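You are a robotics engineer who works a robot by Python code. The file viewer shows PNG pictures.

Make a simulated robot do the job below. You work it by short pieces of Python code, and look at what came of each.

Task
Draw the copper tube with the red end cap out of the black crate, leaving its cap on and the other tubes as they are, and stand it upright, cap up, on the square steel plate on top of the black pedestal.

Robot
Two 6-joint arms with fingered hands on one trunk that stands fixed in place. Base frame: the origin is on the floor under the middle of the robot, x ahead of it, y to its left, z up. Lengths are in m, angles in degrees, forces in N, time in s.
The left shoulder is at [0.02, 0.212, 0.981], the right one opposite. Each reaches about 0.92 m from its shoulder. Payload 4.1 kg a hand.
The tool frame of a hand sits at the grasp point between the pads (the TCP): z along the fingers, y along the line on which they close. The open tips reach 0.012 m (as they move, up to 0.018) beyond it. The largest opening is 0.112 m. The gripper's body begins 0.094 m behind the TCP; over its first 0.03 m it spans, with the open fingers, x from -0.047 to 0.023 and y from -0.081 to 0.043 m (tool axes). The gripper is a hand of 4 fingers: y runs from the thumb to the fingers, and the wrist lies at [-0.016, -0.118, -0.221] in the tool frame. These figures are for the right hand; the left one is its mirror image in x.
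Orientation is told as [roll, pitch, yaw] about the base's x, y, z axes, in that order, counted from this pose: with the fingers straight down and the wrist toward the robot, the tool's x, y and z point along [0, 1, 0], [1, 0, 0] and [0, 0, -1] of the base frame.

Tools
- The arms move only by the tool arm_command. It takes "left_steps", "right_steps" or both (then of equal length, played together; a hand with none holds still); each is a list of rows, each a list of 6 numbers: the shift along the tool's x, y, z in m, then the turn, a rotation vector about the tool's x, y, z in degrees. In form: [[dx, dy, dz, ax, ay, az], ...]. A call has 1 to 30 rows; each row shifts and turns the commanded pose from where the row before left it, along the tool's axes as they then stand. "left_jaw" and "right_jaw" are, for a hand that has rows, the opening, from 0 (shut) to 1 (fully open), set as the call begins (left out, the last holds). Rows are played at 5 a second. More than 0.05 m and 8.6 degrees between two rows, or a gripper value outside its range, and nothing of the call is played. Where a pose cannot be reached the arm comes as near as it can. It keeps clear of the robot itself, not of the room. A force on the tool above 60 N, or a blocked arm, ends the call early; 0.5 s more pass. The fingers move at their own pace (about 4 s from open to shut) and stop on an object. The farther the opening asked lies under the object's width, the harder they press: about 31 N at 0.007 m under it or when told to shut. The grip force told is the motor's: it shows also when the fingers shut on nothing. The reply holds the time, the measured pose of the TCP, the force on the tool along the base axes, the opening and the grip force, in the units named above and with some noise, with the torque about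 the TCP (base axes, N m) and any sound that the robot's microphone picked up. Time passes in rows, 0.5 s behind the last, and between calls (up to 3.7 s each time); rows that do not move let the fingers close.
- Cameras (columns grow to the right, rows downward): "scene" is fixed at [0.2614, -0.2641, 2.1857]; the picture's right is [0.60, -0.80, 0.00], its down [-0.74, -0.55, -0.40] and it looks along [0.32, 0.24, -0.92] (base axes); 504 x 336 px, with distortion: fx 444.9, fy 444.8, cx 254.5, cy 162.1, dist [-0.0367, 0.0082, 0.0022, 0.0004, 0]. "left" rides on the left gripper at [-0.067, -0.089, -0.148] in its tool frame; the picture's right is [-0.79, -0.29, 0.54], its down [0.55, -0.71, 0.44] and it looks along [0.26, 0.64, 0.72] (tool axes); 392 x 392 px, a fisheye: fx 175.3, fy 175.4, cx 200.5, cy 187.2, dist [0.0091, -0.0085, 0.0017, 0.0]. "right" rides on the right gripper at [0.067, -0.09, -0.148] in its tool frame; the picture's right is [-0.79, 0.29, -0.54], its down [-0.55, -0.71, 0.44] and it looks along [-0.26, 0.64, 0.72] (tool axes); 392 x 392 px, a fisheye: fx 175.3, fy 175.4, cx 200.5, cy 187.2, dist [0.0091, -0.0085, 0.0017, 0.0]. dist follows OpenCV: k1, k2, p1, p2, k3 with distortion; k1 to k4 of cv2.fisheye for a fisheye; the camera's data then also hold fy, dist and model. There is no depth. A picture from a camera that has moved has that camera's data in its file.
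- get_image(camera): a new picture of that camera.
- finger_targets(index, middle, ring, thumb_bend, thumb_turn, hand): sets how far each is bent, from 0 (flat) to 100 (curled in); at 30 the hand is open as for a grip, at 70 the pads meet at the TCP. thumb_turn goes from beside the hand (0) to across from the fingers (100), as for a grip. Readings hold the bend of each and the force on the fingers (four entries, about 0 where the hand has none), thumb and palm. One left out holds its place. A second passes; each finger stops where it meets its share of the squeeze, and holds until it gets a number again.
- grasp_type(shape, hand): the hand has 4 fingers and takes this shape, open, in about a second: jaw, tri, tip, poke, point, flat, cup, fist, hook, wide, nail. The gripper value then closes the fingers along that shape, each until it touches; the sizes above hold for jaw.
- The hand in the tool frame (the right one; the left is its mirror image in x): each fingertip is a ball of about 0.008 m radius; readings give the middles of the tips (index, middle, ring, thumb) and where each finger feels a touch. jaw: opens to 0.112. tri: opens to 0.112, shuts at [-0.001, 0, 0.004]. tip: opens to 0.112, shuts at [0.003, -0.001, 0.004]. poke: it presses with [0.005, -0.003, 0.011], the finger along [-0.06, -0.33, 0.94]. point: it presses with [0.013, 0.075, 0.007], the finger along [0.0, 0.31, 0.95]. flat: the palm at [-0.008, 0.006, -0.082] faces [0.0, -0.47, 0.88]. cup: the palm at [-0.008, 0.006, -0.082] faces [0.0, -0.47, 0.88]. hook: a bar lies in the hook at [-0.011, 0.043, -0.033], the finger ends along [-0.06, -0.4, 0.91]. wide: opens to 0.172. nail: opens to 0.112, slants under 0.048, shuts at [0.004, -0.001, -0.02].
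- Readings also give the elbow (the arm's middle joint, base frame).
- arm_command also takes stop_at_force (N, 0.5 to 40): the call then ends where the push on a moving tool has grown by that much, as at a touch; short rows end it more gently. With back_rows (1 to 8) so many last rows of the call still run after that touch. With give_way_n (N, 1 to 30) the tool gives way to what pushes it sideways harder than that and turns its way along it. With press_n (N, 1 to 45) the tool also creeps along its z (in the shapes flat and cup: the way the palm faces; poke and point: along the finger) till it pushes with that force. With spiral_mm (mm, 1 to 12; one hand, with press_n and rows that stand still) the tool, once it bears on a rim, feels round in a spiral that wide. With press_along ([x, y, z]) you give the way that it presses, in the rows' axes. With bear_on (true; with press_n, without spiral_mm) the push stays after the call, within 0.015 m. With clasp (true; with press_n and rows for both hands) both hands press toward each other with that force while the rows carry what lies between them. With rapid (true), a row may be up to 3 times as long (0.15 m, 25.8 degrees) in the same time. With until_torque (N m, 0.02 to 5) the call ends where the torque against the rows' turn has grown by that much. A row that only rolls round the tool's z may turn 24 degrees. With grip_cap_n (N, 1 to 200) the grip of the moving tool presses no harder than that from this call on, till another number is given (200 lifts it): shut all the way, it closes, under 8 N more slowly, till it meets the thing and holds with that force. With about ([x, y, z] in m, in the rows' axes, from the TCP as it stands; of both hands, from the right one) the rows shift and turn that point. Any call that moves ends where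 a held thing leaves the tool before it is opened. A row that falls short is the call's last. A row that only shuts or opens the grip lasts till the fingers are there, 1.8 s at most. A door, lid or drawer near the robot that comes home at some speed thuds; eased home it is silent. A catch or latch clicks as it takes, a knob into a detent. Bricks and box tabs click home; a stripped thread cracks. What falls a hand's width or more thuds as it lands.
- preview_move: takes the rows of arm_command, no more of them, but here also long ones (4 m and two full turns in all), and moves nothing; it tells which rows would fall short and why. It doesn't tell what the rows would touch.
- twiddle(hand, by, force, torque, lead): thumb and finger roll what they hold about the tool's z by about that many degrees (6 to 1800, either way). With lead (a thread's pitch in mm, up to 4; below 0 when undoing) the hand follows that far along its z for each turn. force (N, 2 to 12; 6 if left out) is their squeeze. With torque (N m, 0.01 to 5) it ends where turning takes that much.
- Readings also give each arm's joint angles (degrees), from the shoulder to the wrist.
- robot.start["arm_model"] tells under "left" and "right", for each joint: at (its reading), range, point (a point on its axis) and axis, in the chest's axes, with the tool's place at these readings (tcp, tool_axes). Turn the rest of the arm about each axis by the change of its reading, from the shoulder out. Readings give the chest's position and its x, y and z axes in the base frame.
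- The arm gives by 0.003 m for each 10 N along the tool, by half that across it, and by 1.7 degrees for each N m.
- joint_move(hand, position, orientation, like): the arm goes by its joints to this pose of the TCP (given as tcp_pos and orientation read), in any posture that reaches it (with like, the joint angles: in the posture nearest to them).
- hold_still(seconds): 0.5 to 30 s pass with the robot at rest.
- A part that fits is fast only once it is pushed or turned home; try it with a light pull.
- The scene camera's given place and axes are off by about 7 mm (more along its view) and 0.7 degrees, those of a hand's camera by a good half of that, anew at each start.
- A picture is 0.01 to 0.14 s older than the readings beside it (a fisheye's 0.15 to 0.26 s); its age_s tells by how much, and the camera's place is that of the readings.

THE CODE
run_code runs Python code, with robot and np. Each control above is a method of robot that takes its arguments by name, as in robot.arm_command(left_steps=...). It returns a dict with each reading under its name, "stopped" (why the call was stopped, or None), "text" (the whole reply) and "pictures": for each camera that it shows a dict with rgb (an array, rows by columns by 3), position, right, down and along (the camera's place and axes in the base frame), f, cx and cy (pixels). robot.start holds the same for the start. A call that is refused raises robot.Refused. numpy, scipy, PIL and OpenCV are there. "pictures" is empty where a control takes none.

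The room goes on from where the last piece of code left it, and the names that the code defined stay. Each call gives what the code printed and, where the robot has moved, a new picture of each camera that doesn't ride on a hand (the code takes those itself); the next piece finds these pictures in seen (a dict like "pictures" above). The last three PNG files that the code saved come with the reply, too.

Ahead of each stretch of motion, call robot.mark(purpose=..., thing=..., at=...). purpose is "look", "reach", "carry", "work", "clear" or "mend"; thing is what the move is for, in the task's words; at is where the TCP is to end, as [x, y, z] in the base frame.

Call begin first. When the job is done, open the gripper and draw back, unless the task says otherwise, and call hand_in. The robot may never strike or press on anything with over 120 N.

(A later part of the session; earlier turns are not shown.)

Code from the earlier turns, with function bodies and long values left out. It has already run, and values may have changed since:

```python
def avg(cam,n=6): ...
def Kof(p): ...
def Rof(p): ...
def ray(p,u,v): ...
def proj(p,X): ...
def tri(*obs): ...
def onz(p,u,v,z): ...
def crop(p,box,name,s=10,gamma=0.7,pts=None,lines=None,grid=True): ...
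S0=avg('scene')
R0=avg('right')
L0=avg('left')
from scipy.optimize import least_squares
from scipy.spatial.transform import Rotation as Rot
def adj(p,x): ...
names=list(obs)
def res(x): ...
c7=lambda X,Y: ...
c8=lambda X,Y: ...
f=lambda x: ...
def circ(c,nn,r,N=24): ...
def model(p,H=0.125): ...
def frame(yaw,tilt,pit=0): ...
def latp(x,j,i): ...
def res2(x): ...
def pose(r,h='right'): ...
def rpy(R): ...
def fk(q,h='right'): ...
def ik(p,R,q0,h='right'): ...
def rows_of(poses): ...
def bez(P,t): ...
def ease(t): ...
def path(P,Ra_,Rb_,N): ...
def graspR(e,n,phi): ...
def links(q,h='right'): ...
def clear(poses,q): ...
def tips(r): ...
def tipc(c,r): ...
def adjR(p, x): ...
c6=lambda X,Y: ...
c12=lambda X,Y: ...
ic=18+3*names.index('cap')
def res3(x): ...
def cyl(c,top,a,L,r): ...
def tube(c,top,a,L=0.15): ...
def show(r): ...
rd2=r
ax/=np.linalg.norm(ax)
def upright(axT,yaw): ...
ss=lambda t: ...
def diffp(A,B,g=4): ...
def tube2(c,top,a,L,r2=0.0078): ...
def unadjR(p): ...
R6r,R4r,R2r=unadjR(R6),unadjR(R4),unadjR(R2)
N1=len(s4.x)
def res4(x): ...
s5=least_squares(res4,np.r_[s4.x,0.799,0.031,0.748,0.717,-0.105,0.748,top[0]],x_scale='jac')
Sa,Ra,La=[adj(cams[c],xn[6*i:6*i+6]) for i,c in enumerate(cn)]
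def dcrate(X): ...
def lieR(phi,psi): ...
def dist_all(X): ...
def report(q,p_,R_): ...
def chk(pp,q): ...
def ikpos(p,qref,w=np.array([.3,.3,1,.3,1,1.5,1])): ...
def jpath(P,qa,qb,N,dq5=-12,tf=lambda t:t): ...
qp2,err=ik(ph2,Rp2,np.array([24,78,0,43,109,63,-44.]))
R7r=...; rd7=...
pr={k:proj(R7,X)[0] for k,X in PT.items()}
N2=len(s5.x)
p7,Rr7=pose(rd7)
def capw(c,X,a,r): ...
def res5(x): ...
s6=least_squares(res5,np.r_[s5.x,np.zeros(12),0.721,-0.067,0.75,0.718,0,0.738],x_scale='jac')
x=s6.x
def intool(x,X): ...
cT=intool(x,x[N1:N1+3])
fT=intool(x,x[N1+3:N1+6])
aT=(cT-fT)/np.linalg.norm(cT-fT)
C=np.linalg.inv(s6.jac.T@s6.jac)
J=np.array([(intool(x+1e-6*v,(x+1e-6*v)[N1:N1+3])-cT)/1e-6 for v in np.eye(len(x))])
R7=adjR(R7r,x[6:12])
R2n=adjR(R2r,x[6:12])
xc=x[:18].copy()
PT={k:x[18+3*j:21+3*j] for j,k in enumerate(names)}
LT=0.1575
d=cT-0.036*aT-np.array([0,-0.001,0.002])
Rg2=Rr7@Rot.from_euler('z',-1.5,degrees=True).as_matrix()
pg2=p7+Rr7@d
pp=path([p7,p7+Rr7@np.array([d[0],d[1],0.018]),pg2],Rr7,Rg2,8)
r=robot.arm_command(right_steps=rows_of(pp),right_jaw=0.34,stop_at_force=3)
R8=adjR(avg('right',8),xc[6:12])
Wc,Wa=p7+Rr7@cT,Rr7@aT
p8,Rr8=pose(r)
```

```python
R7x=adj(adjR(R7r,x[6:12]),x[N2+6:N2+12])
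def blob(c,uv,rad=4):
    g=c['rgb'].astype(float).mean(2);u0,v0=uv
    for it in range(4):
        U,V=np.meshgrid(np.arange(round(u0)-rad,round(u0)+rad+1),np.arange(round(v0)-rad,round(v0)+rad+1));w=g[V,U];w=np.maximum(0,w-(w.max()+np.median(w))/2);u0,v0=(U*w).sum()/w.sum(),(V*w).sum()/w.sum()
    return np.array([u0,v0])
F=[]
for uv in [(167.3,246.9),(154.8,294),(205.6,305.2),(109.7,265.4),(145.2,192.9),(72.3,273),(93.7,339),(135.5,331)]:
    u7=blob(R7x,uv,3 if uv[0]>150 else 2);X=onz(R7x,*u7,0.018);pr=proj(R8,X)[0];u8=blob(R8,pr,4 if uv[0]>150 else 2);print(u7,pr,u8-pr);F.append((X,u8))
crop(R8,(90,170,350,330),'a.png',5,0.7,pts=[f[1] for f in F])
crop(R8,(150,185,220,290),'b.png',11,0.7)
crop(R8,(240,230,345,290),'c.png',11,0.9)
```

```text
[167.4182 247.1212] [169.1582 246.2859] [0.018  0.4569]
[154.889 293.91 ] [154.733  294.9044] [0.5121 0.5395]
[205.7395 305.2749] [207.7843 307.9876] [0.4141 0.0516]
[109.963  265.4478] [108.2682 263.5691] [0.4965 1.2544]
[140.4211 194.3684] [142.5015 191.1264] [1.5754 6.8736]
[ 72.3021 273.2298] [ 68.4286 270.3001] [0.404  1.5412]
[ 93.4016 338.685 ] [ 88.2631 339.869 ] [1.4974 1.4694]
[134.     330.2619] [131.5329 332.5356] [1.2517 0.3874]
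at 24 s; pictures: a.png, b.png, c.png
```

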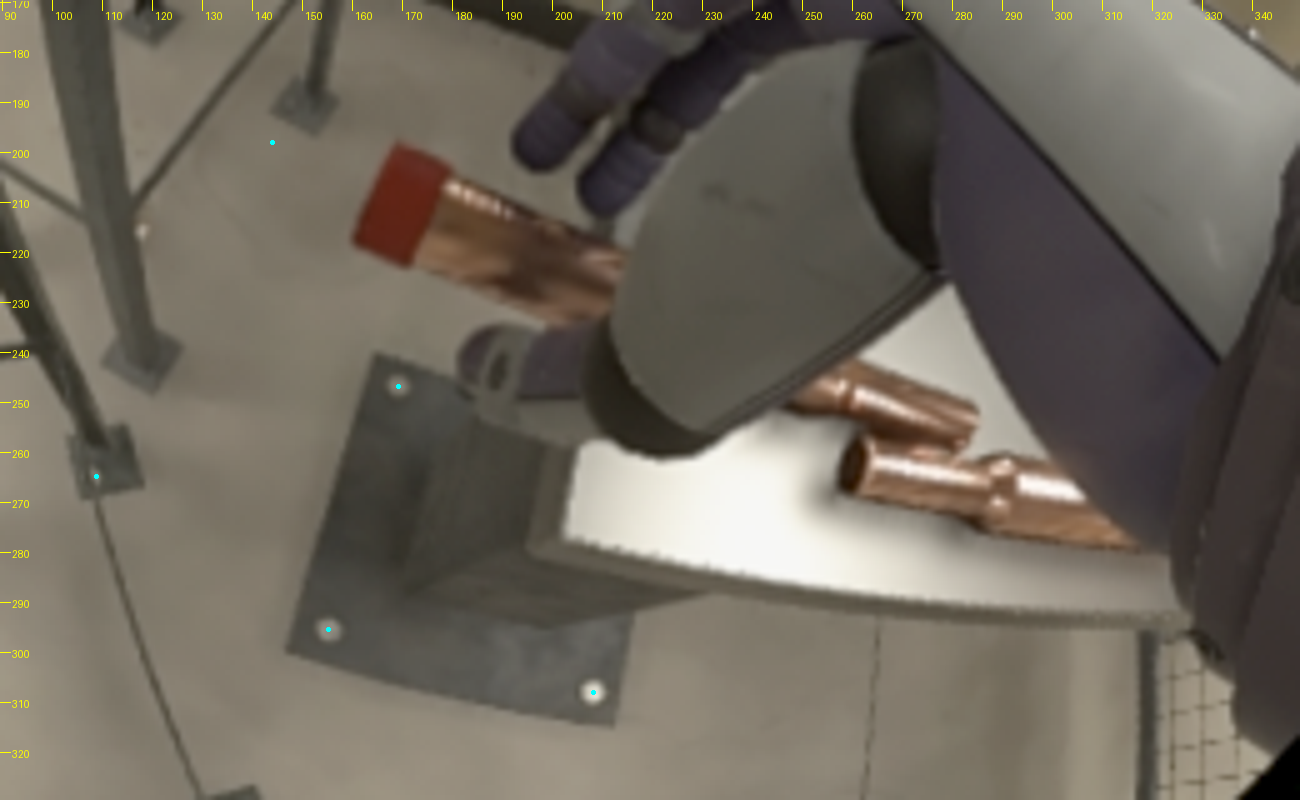

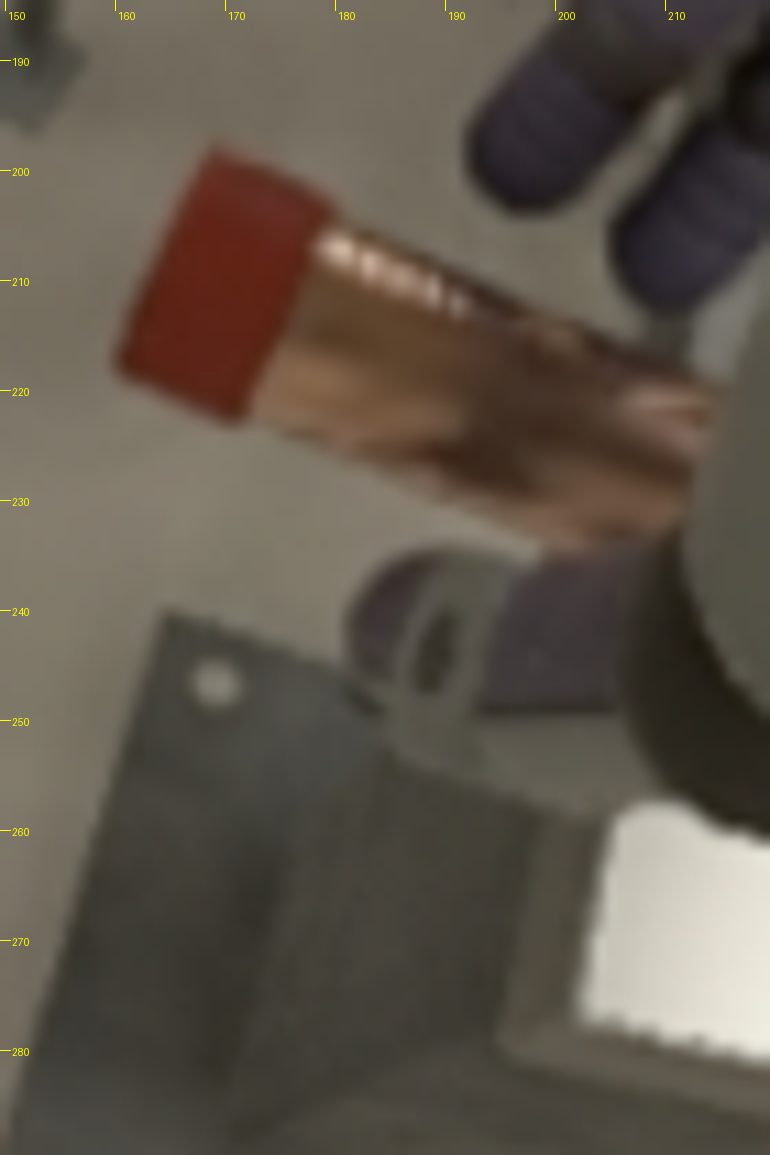

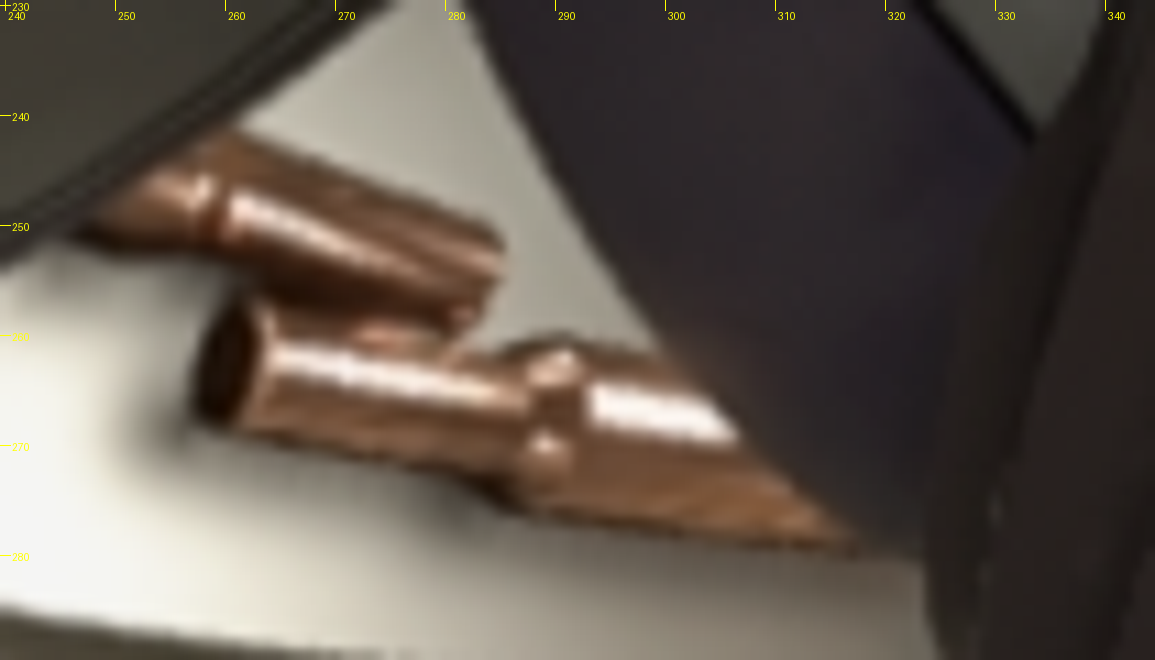

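```python
print([robot.get_image(camera='right')['pictures']['right']['position'] for i in range(3)])
def onray(c,X,uv):
    o,d=ray(c,*uv);return o+d*((X-o)@d)
Wc_=onray(R7x,x[N1:N1+3],(154.2,222.4));Wf_=onray(R7x,x[N1+3:N1+6],(257.6,260.8));WN=onray(R7x,x[N2+15:],(185.8,279.8));WL=onray(R7x,x[N2+12:N2+15],(237.2,268.1))
G=[(F[i][0],F[i][1],.3) for i in(0,1,2,3,5)]+[(Wc_,(164.3,207.9),.4),(Wf_,(281.3,254.6),.7),(WN,(201.9,277.2),.4),(WL,(260.4,262.7),.5)]
f=lambda d:np.concatenate([(proj(adj(R8,d),X)[0]-uv)/w for X,uv,w in G]+[d[:3]/0.004,d[3:]/0.01])
s7=least_squares(f,np.zeros(6),x_scale='jac');print(s7.x,s7.fun)
R8x=adj(R8,s7.x)
def totool(c0,c1,p,R,X): return R.T@(c0['position']+Rof(c0)@(Rof(c1).T@(X-c1['position']))-p)
cT8=totool(R8,R8x,p8,Rr8,Wc_);fT8=totool(R8,R8x,p8,Rr8,Wf_);aT8=(cT8-fT8)/np.linalg.norm(cT8-fT8);print(cT8,fT8,aT8,cT8-aT8*cT8[0]/aT8[0],np.linalg.norm(cT8-fT8))
print('cap width',capw(R8,p8+Rr8@cT8,Rr8@aT8,0.0122),np.hypot(213-112,142-372)/11)
print('cam in tool',Rr8.T@(R8['position']-p8),Rr7.T@(R7['position']-p7))
```

```text
[array([0.7042, 0.0624, 0.9099]), array([0.7042, 0.0624, 0.9099]), array([0.7042, 0.0624, 0.9099])]
[ 0.0025  0.0008  0.0031  0.002  -0.0016 -0.0087] [-0.0319  0.37    0.1079  0.209   0.2457 -0.0663 -0.53   -0.3898  0.3005
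 -0.0657  0.166  -0.3811 -0.3654  0.0696 -0.1129  0.1737  0.1544  0.1015
  0.6229  0.2055  0.7814  0.1988 -0.1599 -0.8659]
[ 0.035  -0.0014  0.0165] [-0.115  -0.0007 -0.0269] [ 0.9606 -0.0042  0.278 ] [ 0.     -0.0012  0.0063] 0.1561416471132107
cap width 22.241747725990734 22.836284018390447
cam in tool [ 0.0665 -0.0948 -0.1495] [ 0.0667 -0.0955 -0.1513]
at 24 s; pictures: none, as the robot has not moved
```

```python
r=robot.arm_command(right_steps=[[-0.0004,0,0.0017,0,0,0]]*2,right_jaw=0.28,stop_at_force=3);show(r)
if r['stopped'] is None:
    r=robot.arm_command(right_steps=[[0,0,0,0,0,0]]*2,right_jaw=0.0,grip_cap_n=16);show(r)
rd9=r
R9=adjR(avg('right',8),xc[6:12])
crop(R9,(140,160,300,290),'a.png',7,0.6,lines=tipc(R9,r))
```

```text
stopped None
clock: 25.1
right_tcp_pos: [0.7751, -0.0074, 0.7501]
right_orientation: [16.1, -2.4, -30.2]
right_force: [0.2, 0.6, -0.3]
right_moment: [-0.02, 0.0, -0.02]
right_finger_gap: 0.0314
right_grasp_force: 0.1
right_shape: tri
right_bend: [59.0, 59.0, 94.0, 59.0, 100.0]
right_finger forces: [0.0, 0.0, 0.0, 0.0, 0.0, 0.1]
right_fingertips: [[0.0077, 0.0227, 0.004], [-0.0108, 0.0226, 0.0038], [-0.0268, -0.0222, -0.0464], [0.0001, -0.023, 0.0032]]
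right_joint angles: [-17.2, 77.5, 0.0, 59.8, -83.7, 33.8, 115.0]
right_elbow: [0.3754, -0.1223, 1.0568]
right joints allow a turn about the tool's z of: [10.0, -40.0]
stopped None
clock: 26.8
right_tcp_pos: [0.7748, -0.0062, 0.7499]
right_orientation: [16.1, -2.4, -30.2]
right_force: [0.3, 1.0, -0.2]
right_mean force: [0.03, -0.1, 0.19]
right_moment: [0.04, 0.01, 0.01]
right_finger_gap: 0.0142
right_grasp_force: 15.9
right_shape: tri
right_bend: [65.0, 66.0, 100.0, 64.0, 100.0]
right_finger forces: [9.1, 7.0, 0.1, 0.0, 15.0, 0.0]
right_fingertips: [[0.0069, 0.015, 0.0046], [-0.0116, 0.0129, 0.0037], [-0.0275, -0.0241, -0.0577], [-0.0001, -0.0178, 0.0029]]
right_touch: [[0.0069, 0.01, 0.0043], [-0.0102, 0.0094, 0.0017], -, [-0.0005, -0.0109, 0.0016]]
right_joint angles: [-17.2, 77.5, 0.0, 59.9, -83.8, 33.7, 115.2]
right_elbow: [0.3784, -0.1259, 1.0598]
right joints allow a turn about the tool's z of: [10.0, -40.0]
at 27 s; pictures: scene, a.png
```

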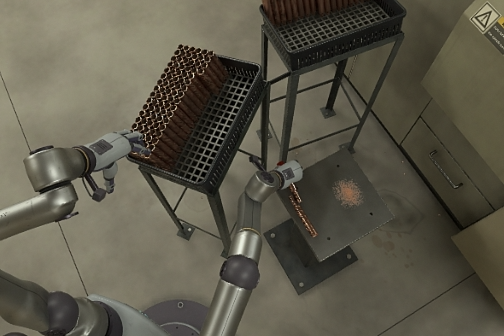

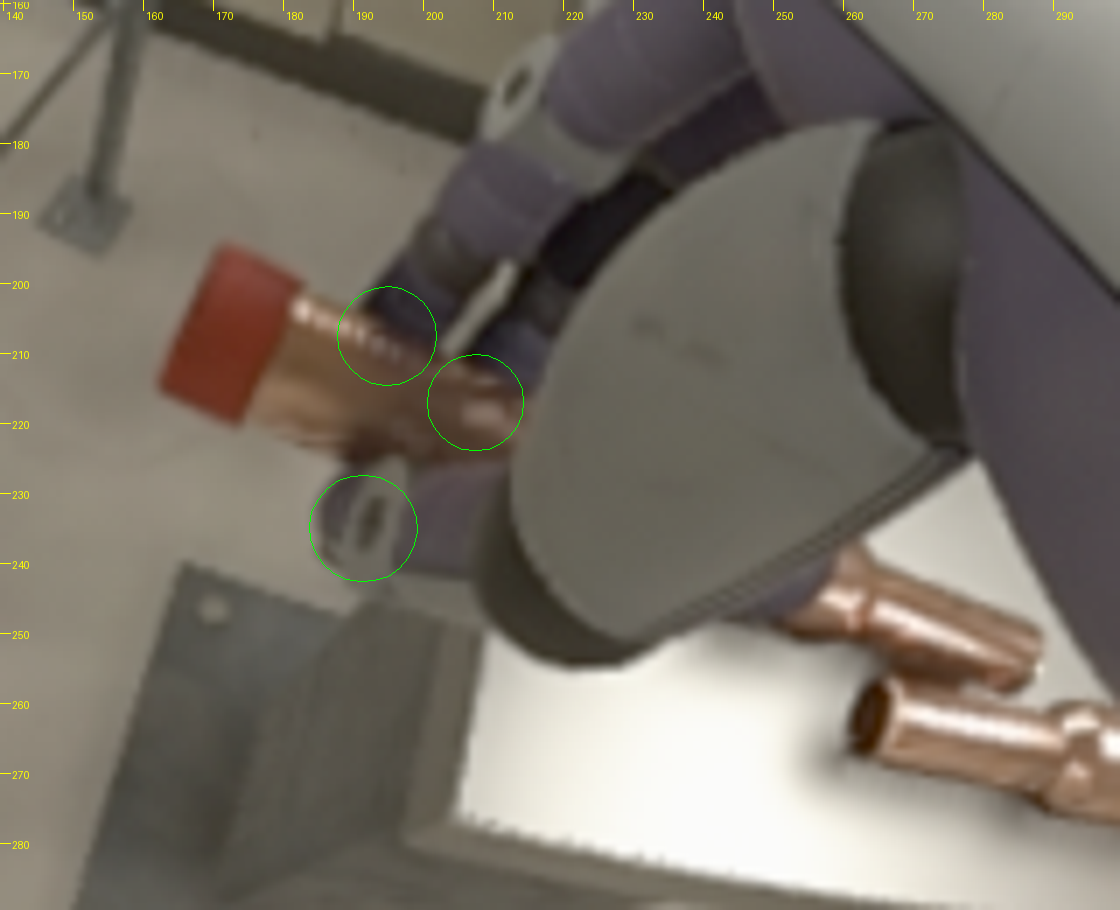

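```python
p9,Rr9=pose(rd9)
capT2=cT8-[-0.0008,0,0.0034];axT2=aT8.copy();footT2=capT2-LT*axT2
spot=np.array([0.763,-0.205,0.738]);Rp2=upright(axT2,-20);ph2=spot+[0,0,0.02]-Rp2@footT2
qg2=ik(p9,Rr9,np.array(rd9['right_joint angles']))[0];qp2,err=ik(ph2,Rp2,qp2)
ppB,qsB=jpath([p9,p9+[0.003,-0.025,0.10],ph2+[0.02,0.03,0.03],ph2],qg2,qp2,30,dq5=-18)
ppB[0]=(p9,Rr9);ppB[-1]=(ph2,Rp2)
def dloose(X):
    A=np.array([0.717,-0.070,0.75]);B=np.array([0.655,-0.213,0.75]);t=np.clip((X-A)@(B-A)/((B-A)@(B-A)),0,1);return np.linalg.norm(X-A-t*(B-A))
ds=[]
for (p_,R_),q in zip(ppB,qsB):
    dl=min(dloose(p_+R_@(capT2-t*axT2)) for t in np.linspace(0,LT,10));ds.append(dl)
    print(p_,rpy(R_).round(0),q.round(0),(p_+R_@footT2).round(3),round(dl,3),round((p_+R_@[-0.056,-0.08,-0.165])[2],3))
rows=rows_of(ppB);t=robot.preview_move(right_steps=rows)['text'];print(t)
if t.startswith('every row') and min(ds[6:])>0.035:
    robot.mark(purpose='carry',thing='copper tube with the red end cap',at=[float(v) for v in ph2-[0,0,0.02]])
    r=robot.arm_command(right_steps=rows);show(r);rd10=r
    R10=adjR(avg('right',10),xc[6:12]);S10=adj(avg('scene',10),xc[:6]);L10=adj(avg('left',10),xc[12:18])
    p_,R_=pose(r)
    crop(R10,(150,175,300,285),'a.png',8,0.7,lines=tube2(R10,p_+R_@capT2,R_@axT2,LT))
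    crop(S10,(300,165,360,230),'b.png',15,0.7,lines=tube2(S10,p_+R_@capT2,R_@axT2,LT))
    crop(L10,(280,85,340,145),'c.png',16,0.7,lines=tube2(L10,p_+R_@capT2,R_@axT2,LT))
```

```text
[ 0.7748 -0.0062  0.7499] [ 16.  -2. -30.] [-17.  77.  -0.  61. -85.  34. 116.] [ 0.714 -0.109  0.747] 0.013 0.889
[ 0.7749 -0.0074  0.7545] [ 17.  -1. -30.] [-17.  77.  -0.  60. -82.  33. 114.] [ 0.714 -0.11   0.751] 0.014 0.895
[ 0.7751 -0.0092  0.76  ] [ 17.  -0. -30.] [-17.  76.  -0.  60. -78.  33. 111.] [ 0.714 -0.112  0.755] 0.015 0.901
[ 0.7753 -0.0116  0.7665] [ 18.   1. -30.] [-17.  75.  -0.  59. -74.  32. 107.] [ 0.715 -0.114  0.76 ] 0.018 0.908
[ 0.7756 -0.0147  0.7738] [ 19.   3. -30.] [-17.  75.   0.  58. -68.  31. 103.] [ 0.715 -0.117  0.765] 0.022 0.915
[ 0.7759 -0.0187  0.7816] [ 21.   5. -30.] [-17.  74.   0.  57. -63.  31.  98.] [ 0.715 -0.121  0.769] 0.027 0.922
[ 0.7761 -0.0236  0.7899] [ 23.   7. -30.] [-16.  73.   0.  56. -57.  30.  93.] [ 0.715 -0.125  0.774] 0.032 0.929
[ 0.7765 -0.0294  0.7985] [ 25.   9. -29.] [-16.  72.  -0.  56. -50.  29.  88.] [ 0.716 -0.13   0.778] 0.036 0.935
[ 0.7768 -0.0362  0.8073] [ 27.  10. -29.] [-15.  70.  -0.  55. -43.  29.  82.] [ 0.716 -0.136  0.782] 0.041 0.941
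[ 0.7771 -0.044   0.8161] [ 30.  12. -28.] [-14.  69.  -0.  54. -36.  28.  76.] [ 0.716 -0.142  0.786] 0.046 0.945
[ 0.7773 -0.0526  0.8248] [ 33.  14. -27.] [-13.  68.  -0.  53. -28.  28.  70.] [ 0.717 -0.149  0.789] 0.05 0.949
[ 0.7776 -0.062   0.8333] [ 36.  15. -27.] [-11.  67.  -0.  52. -20.  28.  63.] [ 0.717 -0.156  0.792] 0.054 0.951
[ 0.7777 -0.0721  0.8414] [ 40.  16. -26.] [-10.  66.   0.  51. -12.  28.  56.] [ 0.717 -0.163  0.794] 0.057 0.952
[ 0.7778 -0.0828  0.849 ] [ 43.  17. -25.] [-8. 65.  0. 50. -4. 28. 50.] [ 0.717 -0.171  0.795] 0.061 0.951
[ 0.7778 -0.0939  0.856 ] [ 47.  18. -24.] [-6. 64. -0. 49.  5. 29. 43.] [ 0.718 -0.178  0.796] 0.064 0.949
[ 0.7776 -0.1052  0.8624] [ 51.  19. -23.] [-4. 64. -0. 48. 13. 30. 36.] [ 0.719 -0.185  0.796] 0.066 0.946
[ 0.7774 -0.1165  0.8681] [ 55.  19. -21.] [-2. 63.  0. 47. 22. 32. 29.] [ 0.72  -0.192  0.796] 0.068 0.94
[ 0.777  -0.1276  0.8729] [ 59.  19. -20.] [ 1. 63. -0. 46. 30. 33. 22.] [ 0.721 -0.198  0.794] 0.07 0.933
[ 0.7764 -0.1384  0.877 ] [ 64.  19. -18.] [ 3. 63. -0. 45. 39. 36. 15.] [ 0.723 -0.203  0.792] 0.072 0.924
[ 0.7757 -0.1487  0.8802] [ 68.  18. -17.] [ 6. 64. -0. 44. 47. 38.  8.] [ 0.726 -0.208  0.789] 0.074 0.913
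[ 0.7749 -0.1584  0.8826] [ 73.  17. -15.] [ 9. 65. -0. 43. 55. 40.  2.] [ 0.729 -0.211  0.786] 0.076 0.901
[ 0.7739 -0.1673  0.8842] [ 78.  15. -14.] [11. 66. -0. 42. 63. 43. -5.] [ 0.733 -0.214  0.782] 0.078 0.887
[ 0.7728 -0.1753  0.8851] [ 82.  14. -13.] [ 13.  67.  -0.  42.  70.  46. -11.] [ 0.736 -0.215  0.778] 0.081 0.873
[ 0.7716 -0.1825  0.8854] [ 86.  11. -13.] [ 15.  68.  -0.  42.  77.  48. -16.] [ 0.741 -0.215  0.775] 0.083 0.857
[ 0.7703 -0.1886  0.8851] [ 90.   9. -13.] [ 17.  70.  -0.  42.  84.  51. -22.] [ 0.745 -0.214  0.771] 0.086 0.842
[ 0.769  -0.1939  0.8843] [ 94.   7. -14.] [ 19.  71.  -0.  42.  90.  53. -27.] [ 0.749 -0.213  0.768] 0.088 0.828
[ 0.7677 -0.1982  0.8831] [ 97.   5. -15.] [ 20.  72.  -0.  43.  95.  56. -32.] [ 0.753 -0.211  0.765] 0.09 0.815
[ 0.7664 -0.2017  0.8817] [100.   3. -16.] [ 21.  74.  -0.  43. 100.  58. -36.] [ 0.756 -0.209  0.763] 0.092 0.803
[ 0.7652 -0.2044  0.8802] [102.   2. -17.] [ 21.  75.  -0.  44. 105.  60. -39.] [ 0.759 -0.208  0.761] 0.094 0.793
[ 0.7641 -0.2064  0.8788] [105.   1. -19.] [ 22.  76.  -0.  45. 108.  62. -42.] [ 0.761 -0.206  0.759] 0.095 0.785
[ 0.7632 -0.2079  0.8774] [106.   0. -20.] [ 22.  77.  -0.  46. 111.  63. -45.] [ 0.763 -0.205  0.758] 0.096 0.778
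every row is in reach
right fingertips at the last pose, as now bent (base frame): [[0.779, -0.211, 0.886], [0.778, -0.206, 0.868], [0.724, -0.245, 0.836], [0.749, -0.2, 0.879]]
at 27 s; pictures: scene
```

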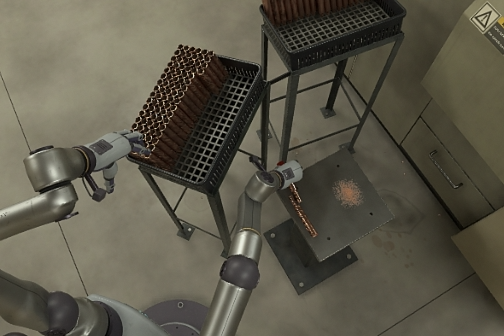

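```python
ppB,qsB=jpath([p9,p9+[0.014,0.003,0.115],ph2+[0.015,0.03,0.03],ph2],qg2,qp2,30,dq5=-18)
ppB[0]=(p9,Rr9);ppB[-1]=(ph2,Rp2)
ds=[min(dloose(p_+R_@(capT2-t*axT2)) for t in np.linspace(0,LT,10)) for p_,R_ in ppB];print(np.round(ds,3));print([(p_+R_@footT2).round(3) for p_,R_ in ppB[:8]])
print([report(q,*pp_) for pp_,q in zip(ppB[:5],qsB)])
rows=rows_of(ppB);t=robot.preview_move(right_steps=rows)['text'];print(t)
if t.startswith('every row') and min(ds[7:])>0.035:
    robot.mark(purpose='carry',thing='copper tube with the red end cap',at=[float(v) for v in ph2-[0,0,0.02]])
    r=robot.arm_command(right_steps=rows);show(r);rd10=r
    R10=adjR(avg('right',10),xc[6:12]);S10=adj(avg('scene',10),xc[:6]);L10=adj(avg('left',10),xc[12:18])
    p_,R_=pose(r)
    crop(R10,(150,175,300,285),'a.png',8,0.7,lines=tube2(R10,p_+R_@capT2,R_@axT2,LT))
    crop(S10,(300,165,360,230),'b.png',15,0.7,lines=tube2(S10,p_+R_@capT2,R_@axT2,LT))
    crop(L10,(290,90,350,150),'c.png',16,0.7,lines=tube2(L10,p_+R_@capT2,R_@axT2,LT))
```

```text
[0.013 0.014 0.016 0.019 0.024 0.029 0.034 0.04  0.045 0.05  0.054 0.058
 0.062 0.065 0.067 0.069 0.071 0.072 0.074 0.075 0.076 0.078 0.08  0.082
 0.084 0.087 0.089 0.091 0.093 0.095 0.096]
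[array([ 0.714, -0.109,  0.747]), array([ 0.715, -0.109,  0.751]), array([ 0.716, -0.109,  0.756]), array([ 0.717, -0.11 ,  0.761]), array([ 0.718, -0.112,  0.767]), array([ 0.718, -0.114,  0.772]), array([ 0.719, -0.117,  0.777]), array([ 0.72 , -0.121,  0.782])]
[({'fore': 0.09, 'w5': 0.083, 'w6': 0.115}, 0.052), ({'fore': 0.092, 'w5': 0.081, 'w6': 0.12}, 0.055), ({'fore': 0.095, 'w5': 0.081, 'w6': 0.127}, 0.06), ({'fore': 0.1, 'w5': 0.083, 'w6': 0.136}, 0.068), ({'fore': 0.107, 'w5': 0.088, 'w6': 0.146}, 0.078)]
every row is in reach
right fingertips at the last pose, as now bent (base frame): [[0.779, -0.211, 0.886], [0.779, -0.206, 0.868], [0.724, -0.245, 0.836], [0.749, -0.2, 0.879]]
stopped None
clock: 33.2
right_tcp_pos: [0.7642, -0.2083, 0.8775]
right_orientation: [106.1, 0.4, -20.0]
right_force: [-0.3, 0.0, -1.3]
right_moment: [0.01, -0.03, -0.02]
right_finger_gap: 0.014
right_grasp_force: 16.0
right_shape: tri
right_bend: [65.0, 66.0, 100.0, 64.0, 100.0]
right_finger forces: [9.1, 6.6, 0.0, 0.1, 15.0, 0.0]
right_fingertips: [[0.0069, 0.015, 0.0046], [-0.0116, 0.0129, 0.0037], [-0.0275, -0.0249, -0.0631], [-0.0001, -0.0178, 0.0029]]
right_touch: [[0.007, 0.0105, 0.0043], [-0.011, 0.0085, 0.0016], -, [-0.0005, -0.0112, 0.001]]
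right_joint angles: [22.1, 76.7, 0.0, 45.3, 111.1, 62.7, -44.4]
right_elbow: [0.3644, -0.3626, 0.9818]
right joints allow a turn about the tool's z of: [70.0, -30.0]
at 33 s; pictures: scene, a.png, b.png, c.png
```

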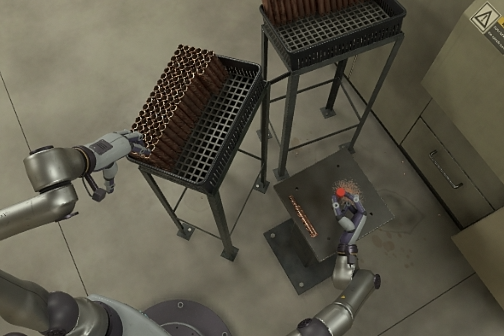

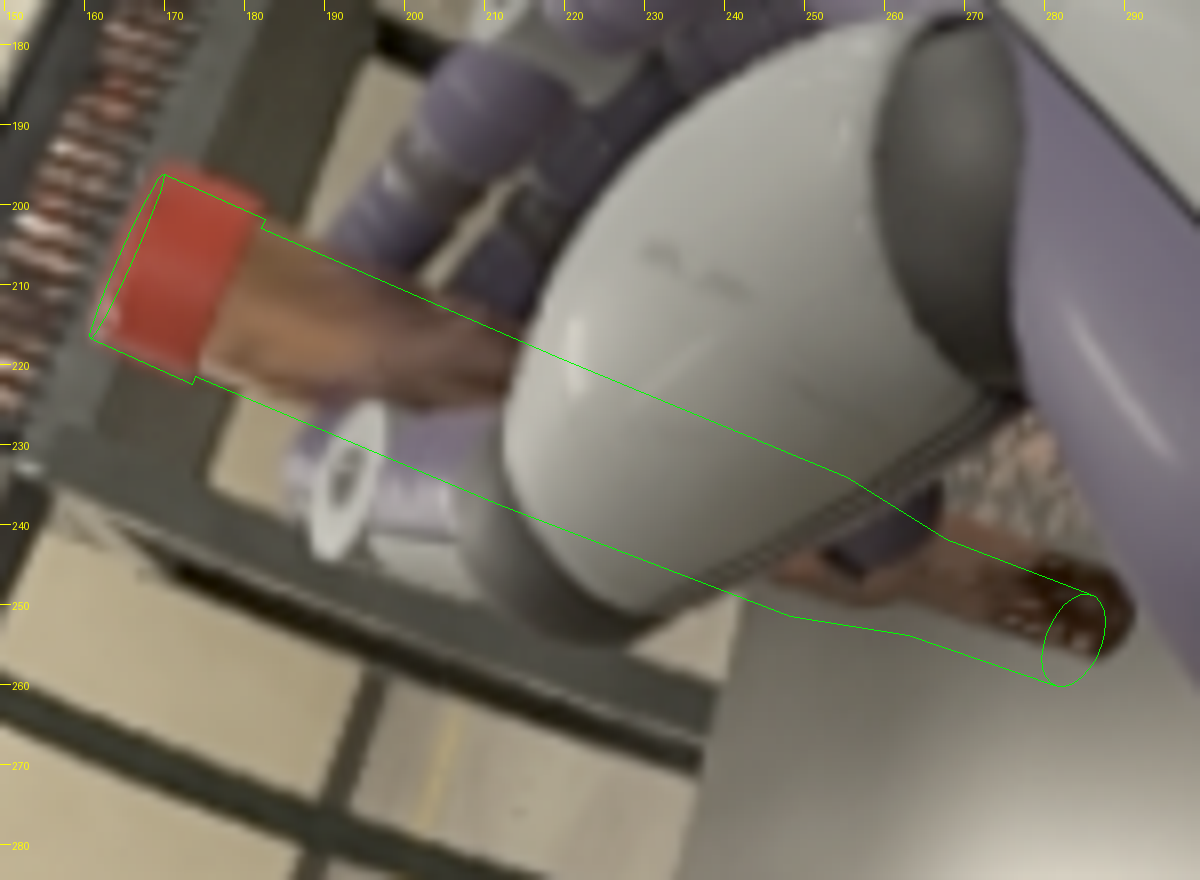

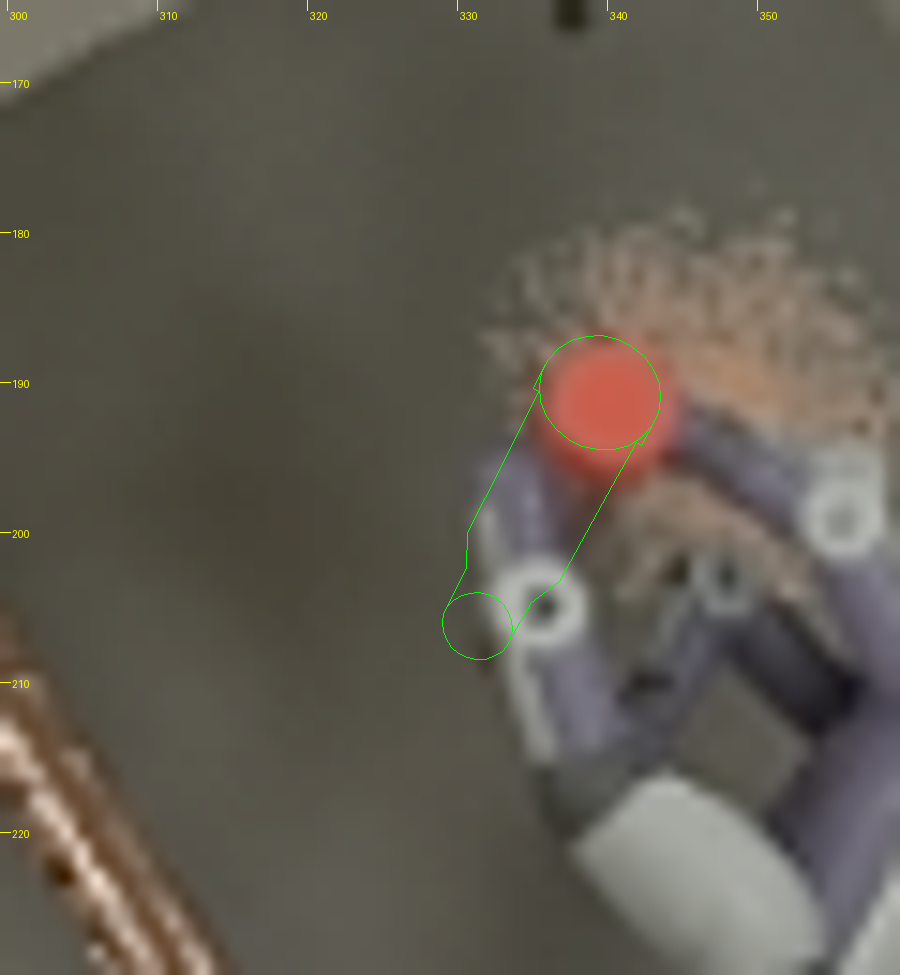

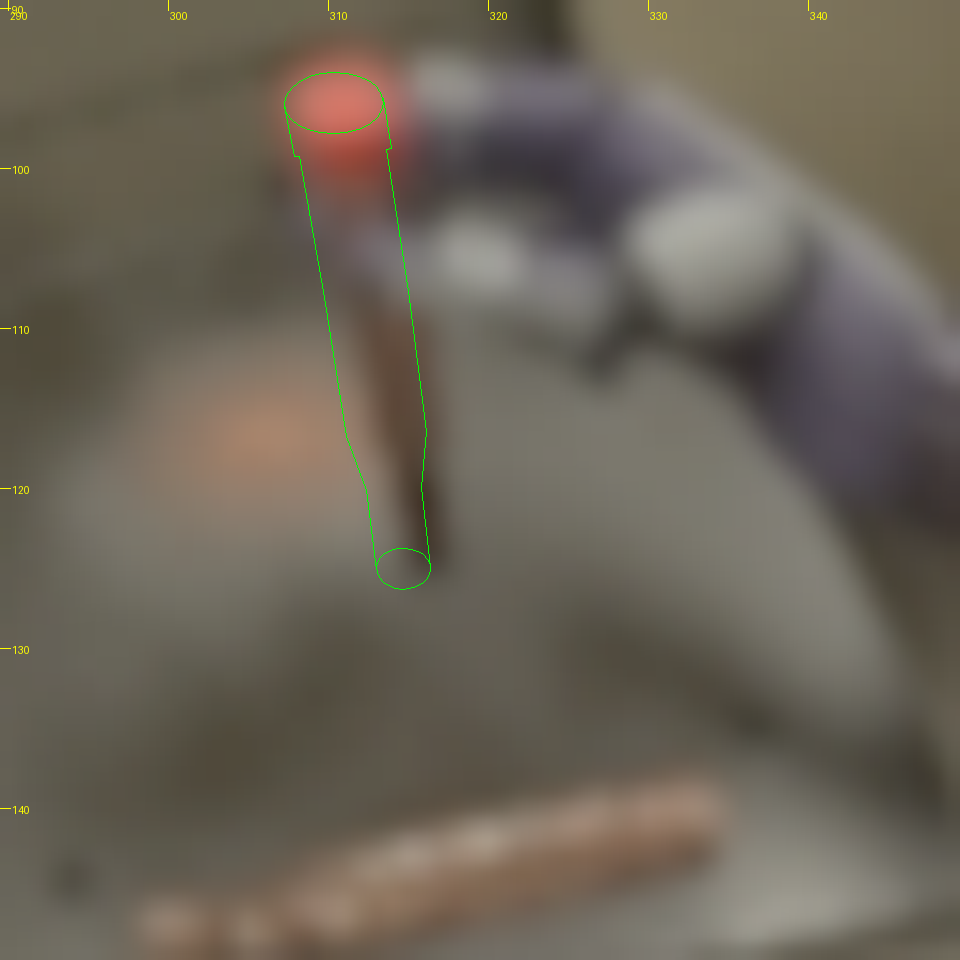

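```python
crop(diffp(L10,L0,6),(295,88,335,140),'a.png',18,1)
q=dict(L10);a_=L10['rgb'].astype(float);b_=L0['rgb'].astype(float)
red=lambda a:(a[...,0]-a[...,1])/(a.sum(2)/3+10)
q['rgb']=np.repeat(np.clip(60+(red(a_)-red(b_))*700,0,255)[...,None],3,2).astype(np.uint8);crop(q,(295,88,335,140),'b.png',18,1)
crop(R10,(150,180,300,275),'c.png',9,0.8)
np.set_printoptions(linewidth=200)
for v in range(108,129,2): print(v,(a_[v,308:321]-b_[v,308:321]).mean(1).round(0),((red(a_)-red(b_))[v,308:321]*100).round(0))
```

```text
108 [-0. -1. -1. -5. -8. -7.  6. 14. 18. 21. 25. 28. 28.] [-2.  3.  3. 10. 12. 10.  6.  4. -0. -2. -3. -4. -2.]
110 [ -1.  -1.  -2.  -8. -19. -25. -20. -18. -14.  -4.   4.   3.  -2.] [ 0.  1.  3.  9. 16. 23. 25. 21. 13.  4. -0. -1. -1.]
112 [ -3.  -2.  -3.  -9. -21. -34. -37. -33. -26. -12.  -3.  -0.  -2.] [ 1.  0.  0.  4.  9. 18. 26. 23. 15.  7.  3. -1. -1.]
114 [ -3.  -3.  -4.  -7. -19. -37. -48. -43. -37. -22.  -8.  -3.  -3.] [-0. -0.  1.  0.  3. 10. 19. 19. 14.  6.  2.  1.  1.]
116 [ -4.  -5.  -4.  -6. -16. -37. -54. -53. -47. -32. -14.  -7.  -4.] [-1. -0. -1. -0.  2.  7. 15. 15. 14.  8.  3.  0.  0.]
118 [ -7.  -7.  -6.  -6. -11. -27. -47. -60. -55. -36. -17.  -8.  -5.] [ 1.  1.  1.  0.  1.  5.  9. 19. 13.  5.  1.  1.  0.]
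120 [ -9.  -8.  -9.  -8.  -9. -16. -38. -62. -66. -44. -21. -12.  -9.] [ 1. -0.  2.  0.  0.  2.  6. 16. 17.  7.  2.  2.  0.]
122 [-11. -13. -13. -13. -12. -15. -28. -50. -63. -48. -24. -15. -13.] [-0.  1.  1.  1.  1.  0.  6. 12. 20. 12.  5.  2.  2.]
124 [-14. -15. -16. -16. -15. -16. -23. -41. -55. -47. -30. -20. -17.] [ 1.  1. -0.  1.  2.  2.  3.  8. 15. 11.  4.  1.  1.]
126 [-16. -18. -19. -20. -20. -19. -21. -26. -30. -28. -24. -21. -22.] [2. 1. 1. 2. 2. 2. 3. 3. 3. 3. 3. 2. 1.]
128 [-21. -24. -25. -26. -25. -24. -23. -23. -21. -21. -20. -21. -22.] [ 4.  3.  4.  3.  3.  4.  3.  4.  2. -0.  2.  2.  2.]
at 33 s; pictures: a.png, b.png, c.png
```

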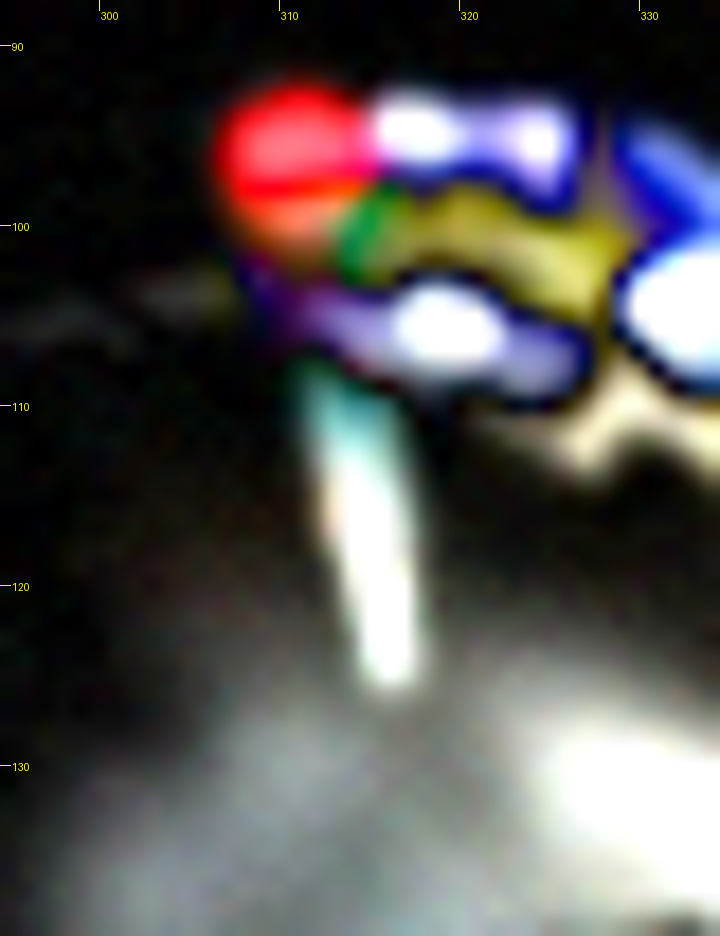

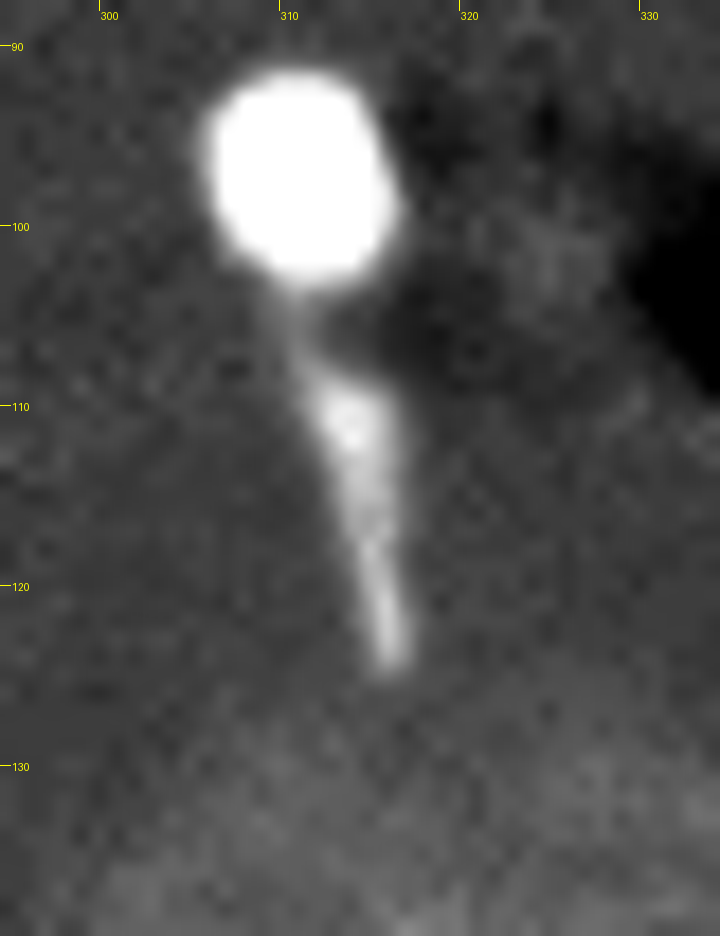

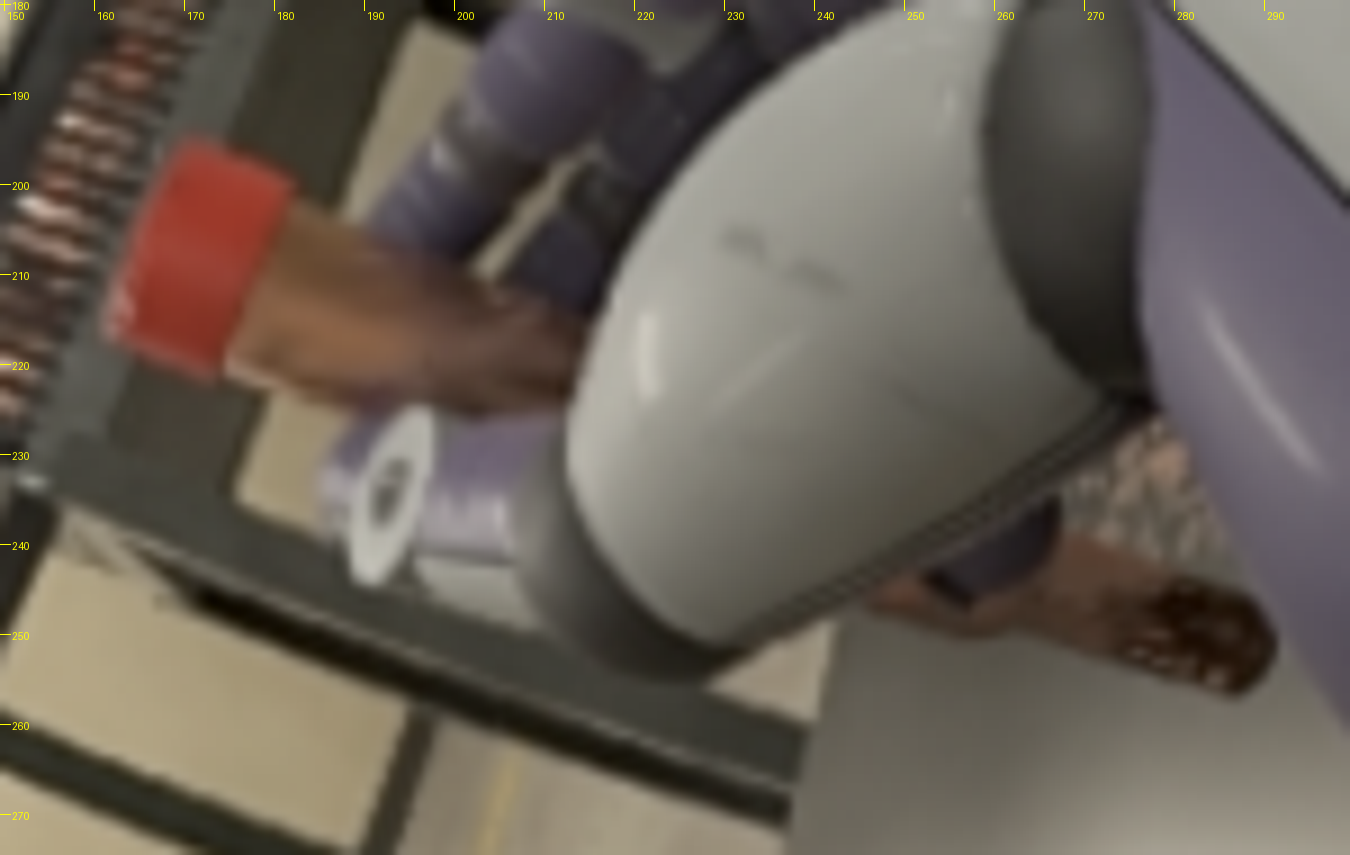

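```python
def plane(c,pts,w=None):
    D=np.array([ray(c,*uv)[1] for uv in pts]);
    if w is not None: D=D*np.array(w)[:,None]
    return np.linalg.svd(D)[2][-1]
nL=plane(L10,[(310.6,95.9),(314.1,112),(314.45,114),(314.8,116),(315.3,118),(315.5,120),(315.9,122),(316.1,124)],[3,.5,.5,.5,1,1,1,1])
nR=plane(R10,[(165.9,205.7),(178.2,211.1),(287.0,251.0)])
aW=np.cross(nL,nR);aW/=np.linalg.norm(aW)*np.sign(aW[2]);print(nL,nR,aW,np.degrees(np.arccos(aW[2])))
tp=tri((S10,339.8,191.2),(L10,310.6,95.9),(R10,165.9,205.7));fo=tri((L10,316.1,124.2),(R10,287.0,251.0));print(tp,fo,np.linalg.norm(tp[0]-fo[0]))
print(proj(S10,fo[0]))
p10,Rr10=pose(rd10);print(Rr10.T@aW,Rr10.T@(tp[0]-p10),Rr10.T@(fo[0]-p10))
# check of the hand camera's vertical: plumb lines through some floor points
L=[proj(R10,[[X[0],X[1],z] for z in np.linspace(0,0.95,20)]) for X in [onz(Sa,263.5,185,0),onz(Sa,280.5,175,0),onz(Sa,350,148,0)]]
Cc=np.mean([PT[k] for k in 'ABCD'],0)
crop(R10,(0,0,392,392),'a.png',3,0.8,pts=[proj(R10,PT[k])[0] for k in 'ABCD']+[proj(R10,x[N2+15:])[0]],lines=L,grid=False)
```

```text
[-0.6    -0.7988  0.0432] [-0.642   0.7662 -0.0274] [0.0115 0.0454 0.9989] 2.6834582790872186
(array([ 0.7637, -0.2069,  0.9152]), [0.0004, 0.0004, 0.0002]) (array([ 0.7627, -0.2132,  0.7591]), [0.0003, 0.0003]) 0.15623349618592033
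[[333.2272 207.6769]]
[ 0.9468 -0.0117  0.3217] [ 0.0359 -0.0012  0.0115] [-0.1123  0.0011 -0.0378]
at 33 s; pictures: a.png
```

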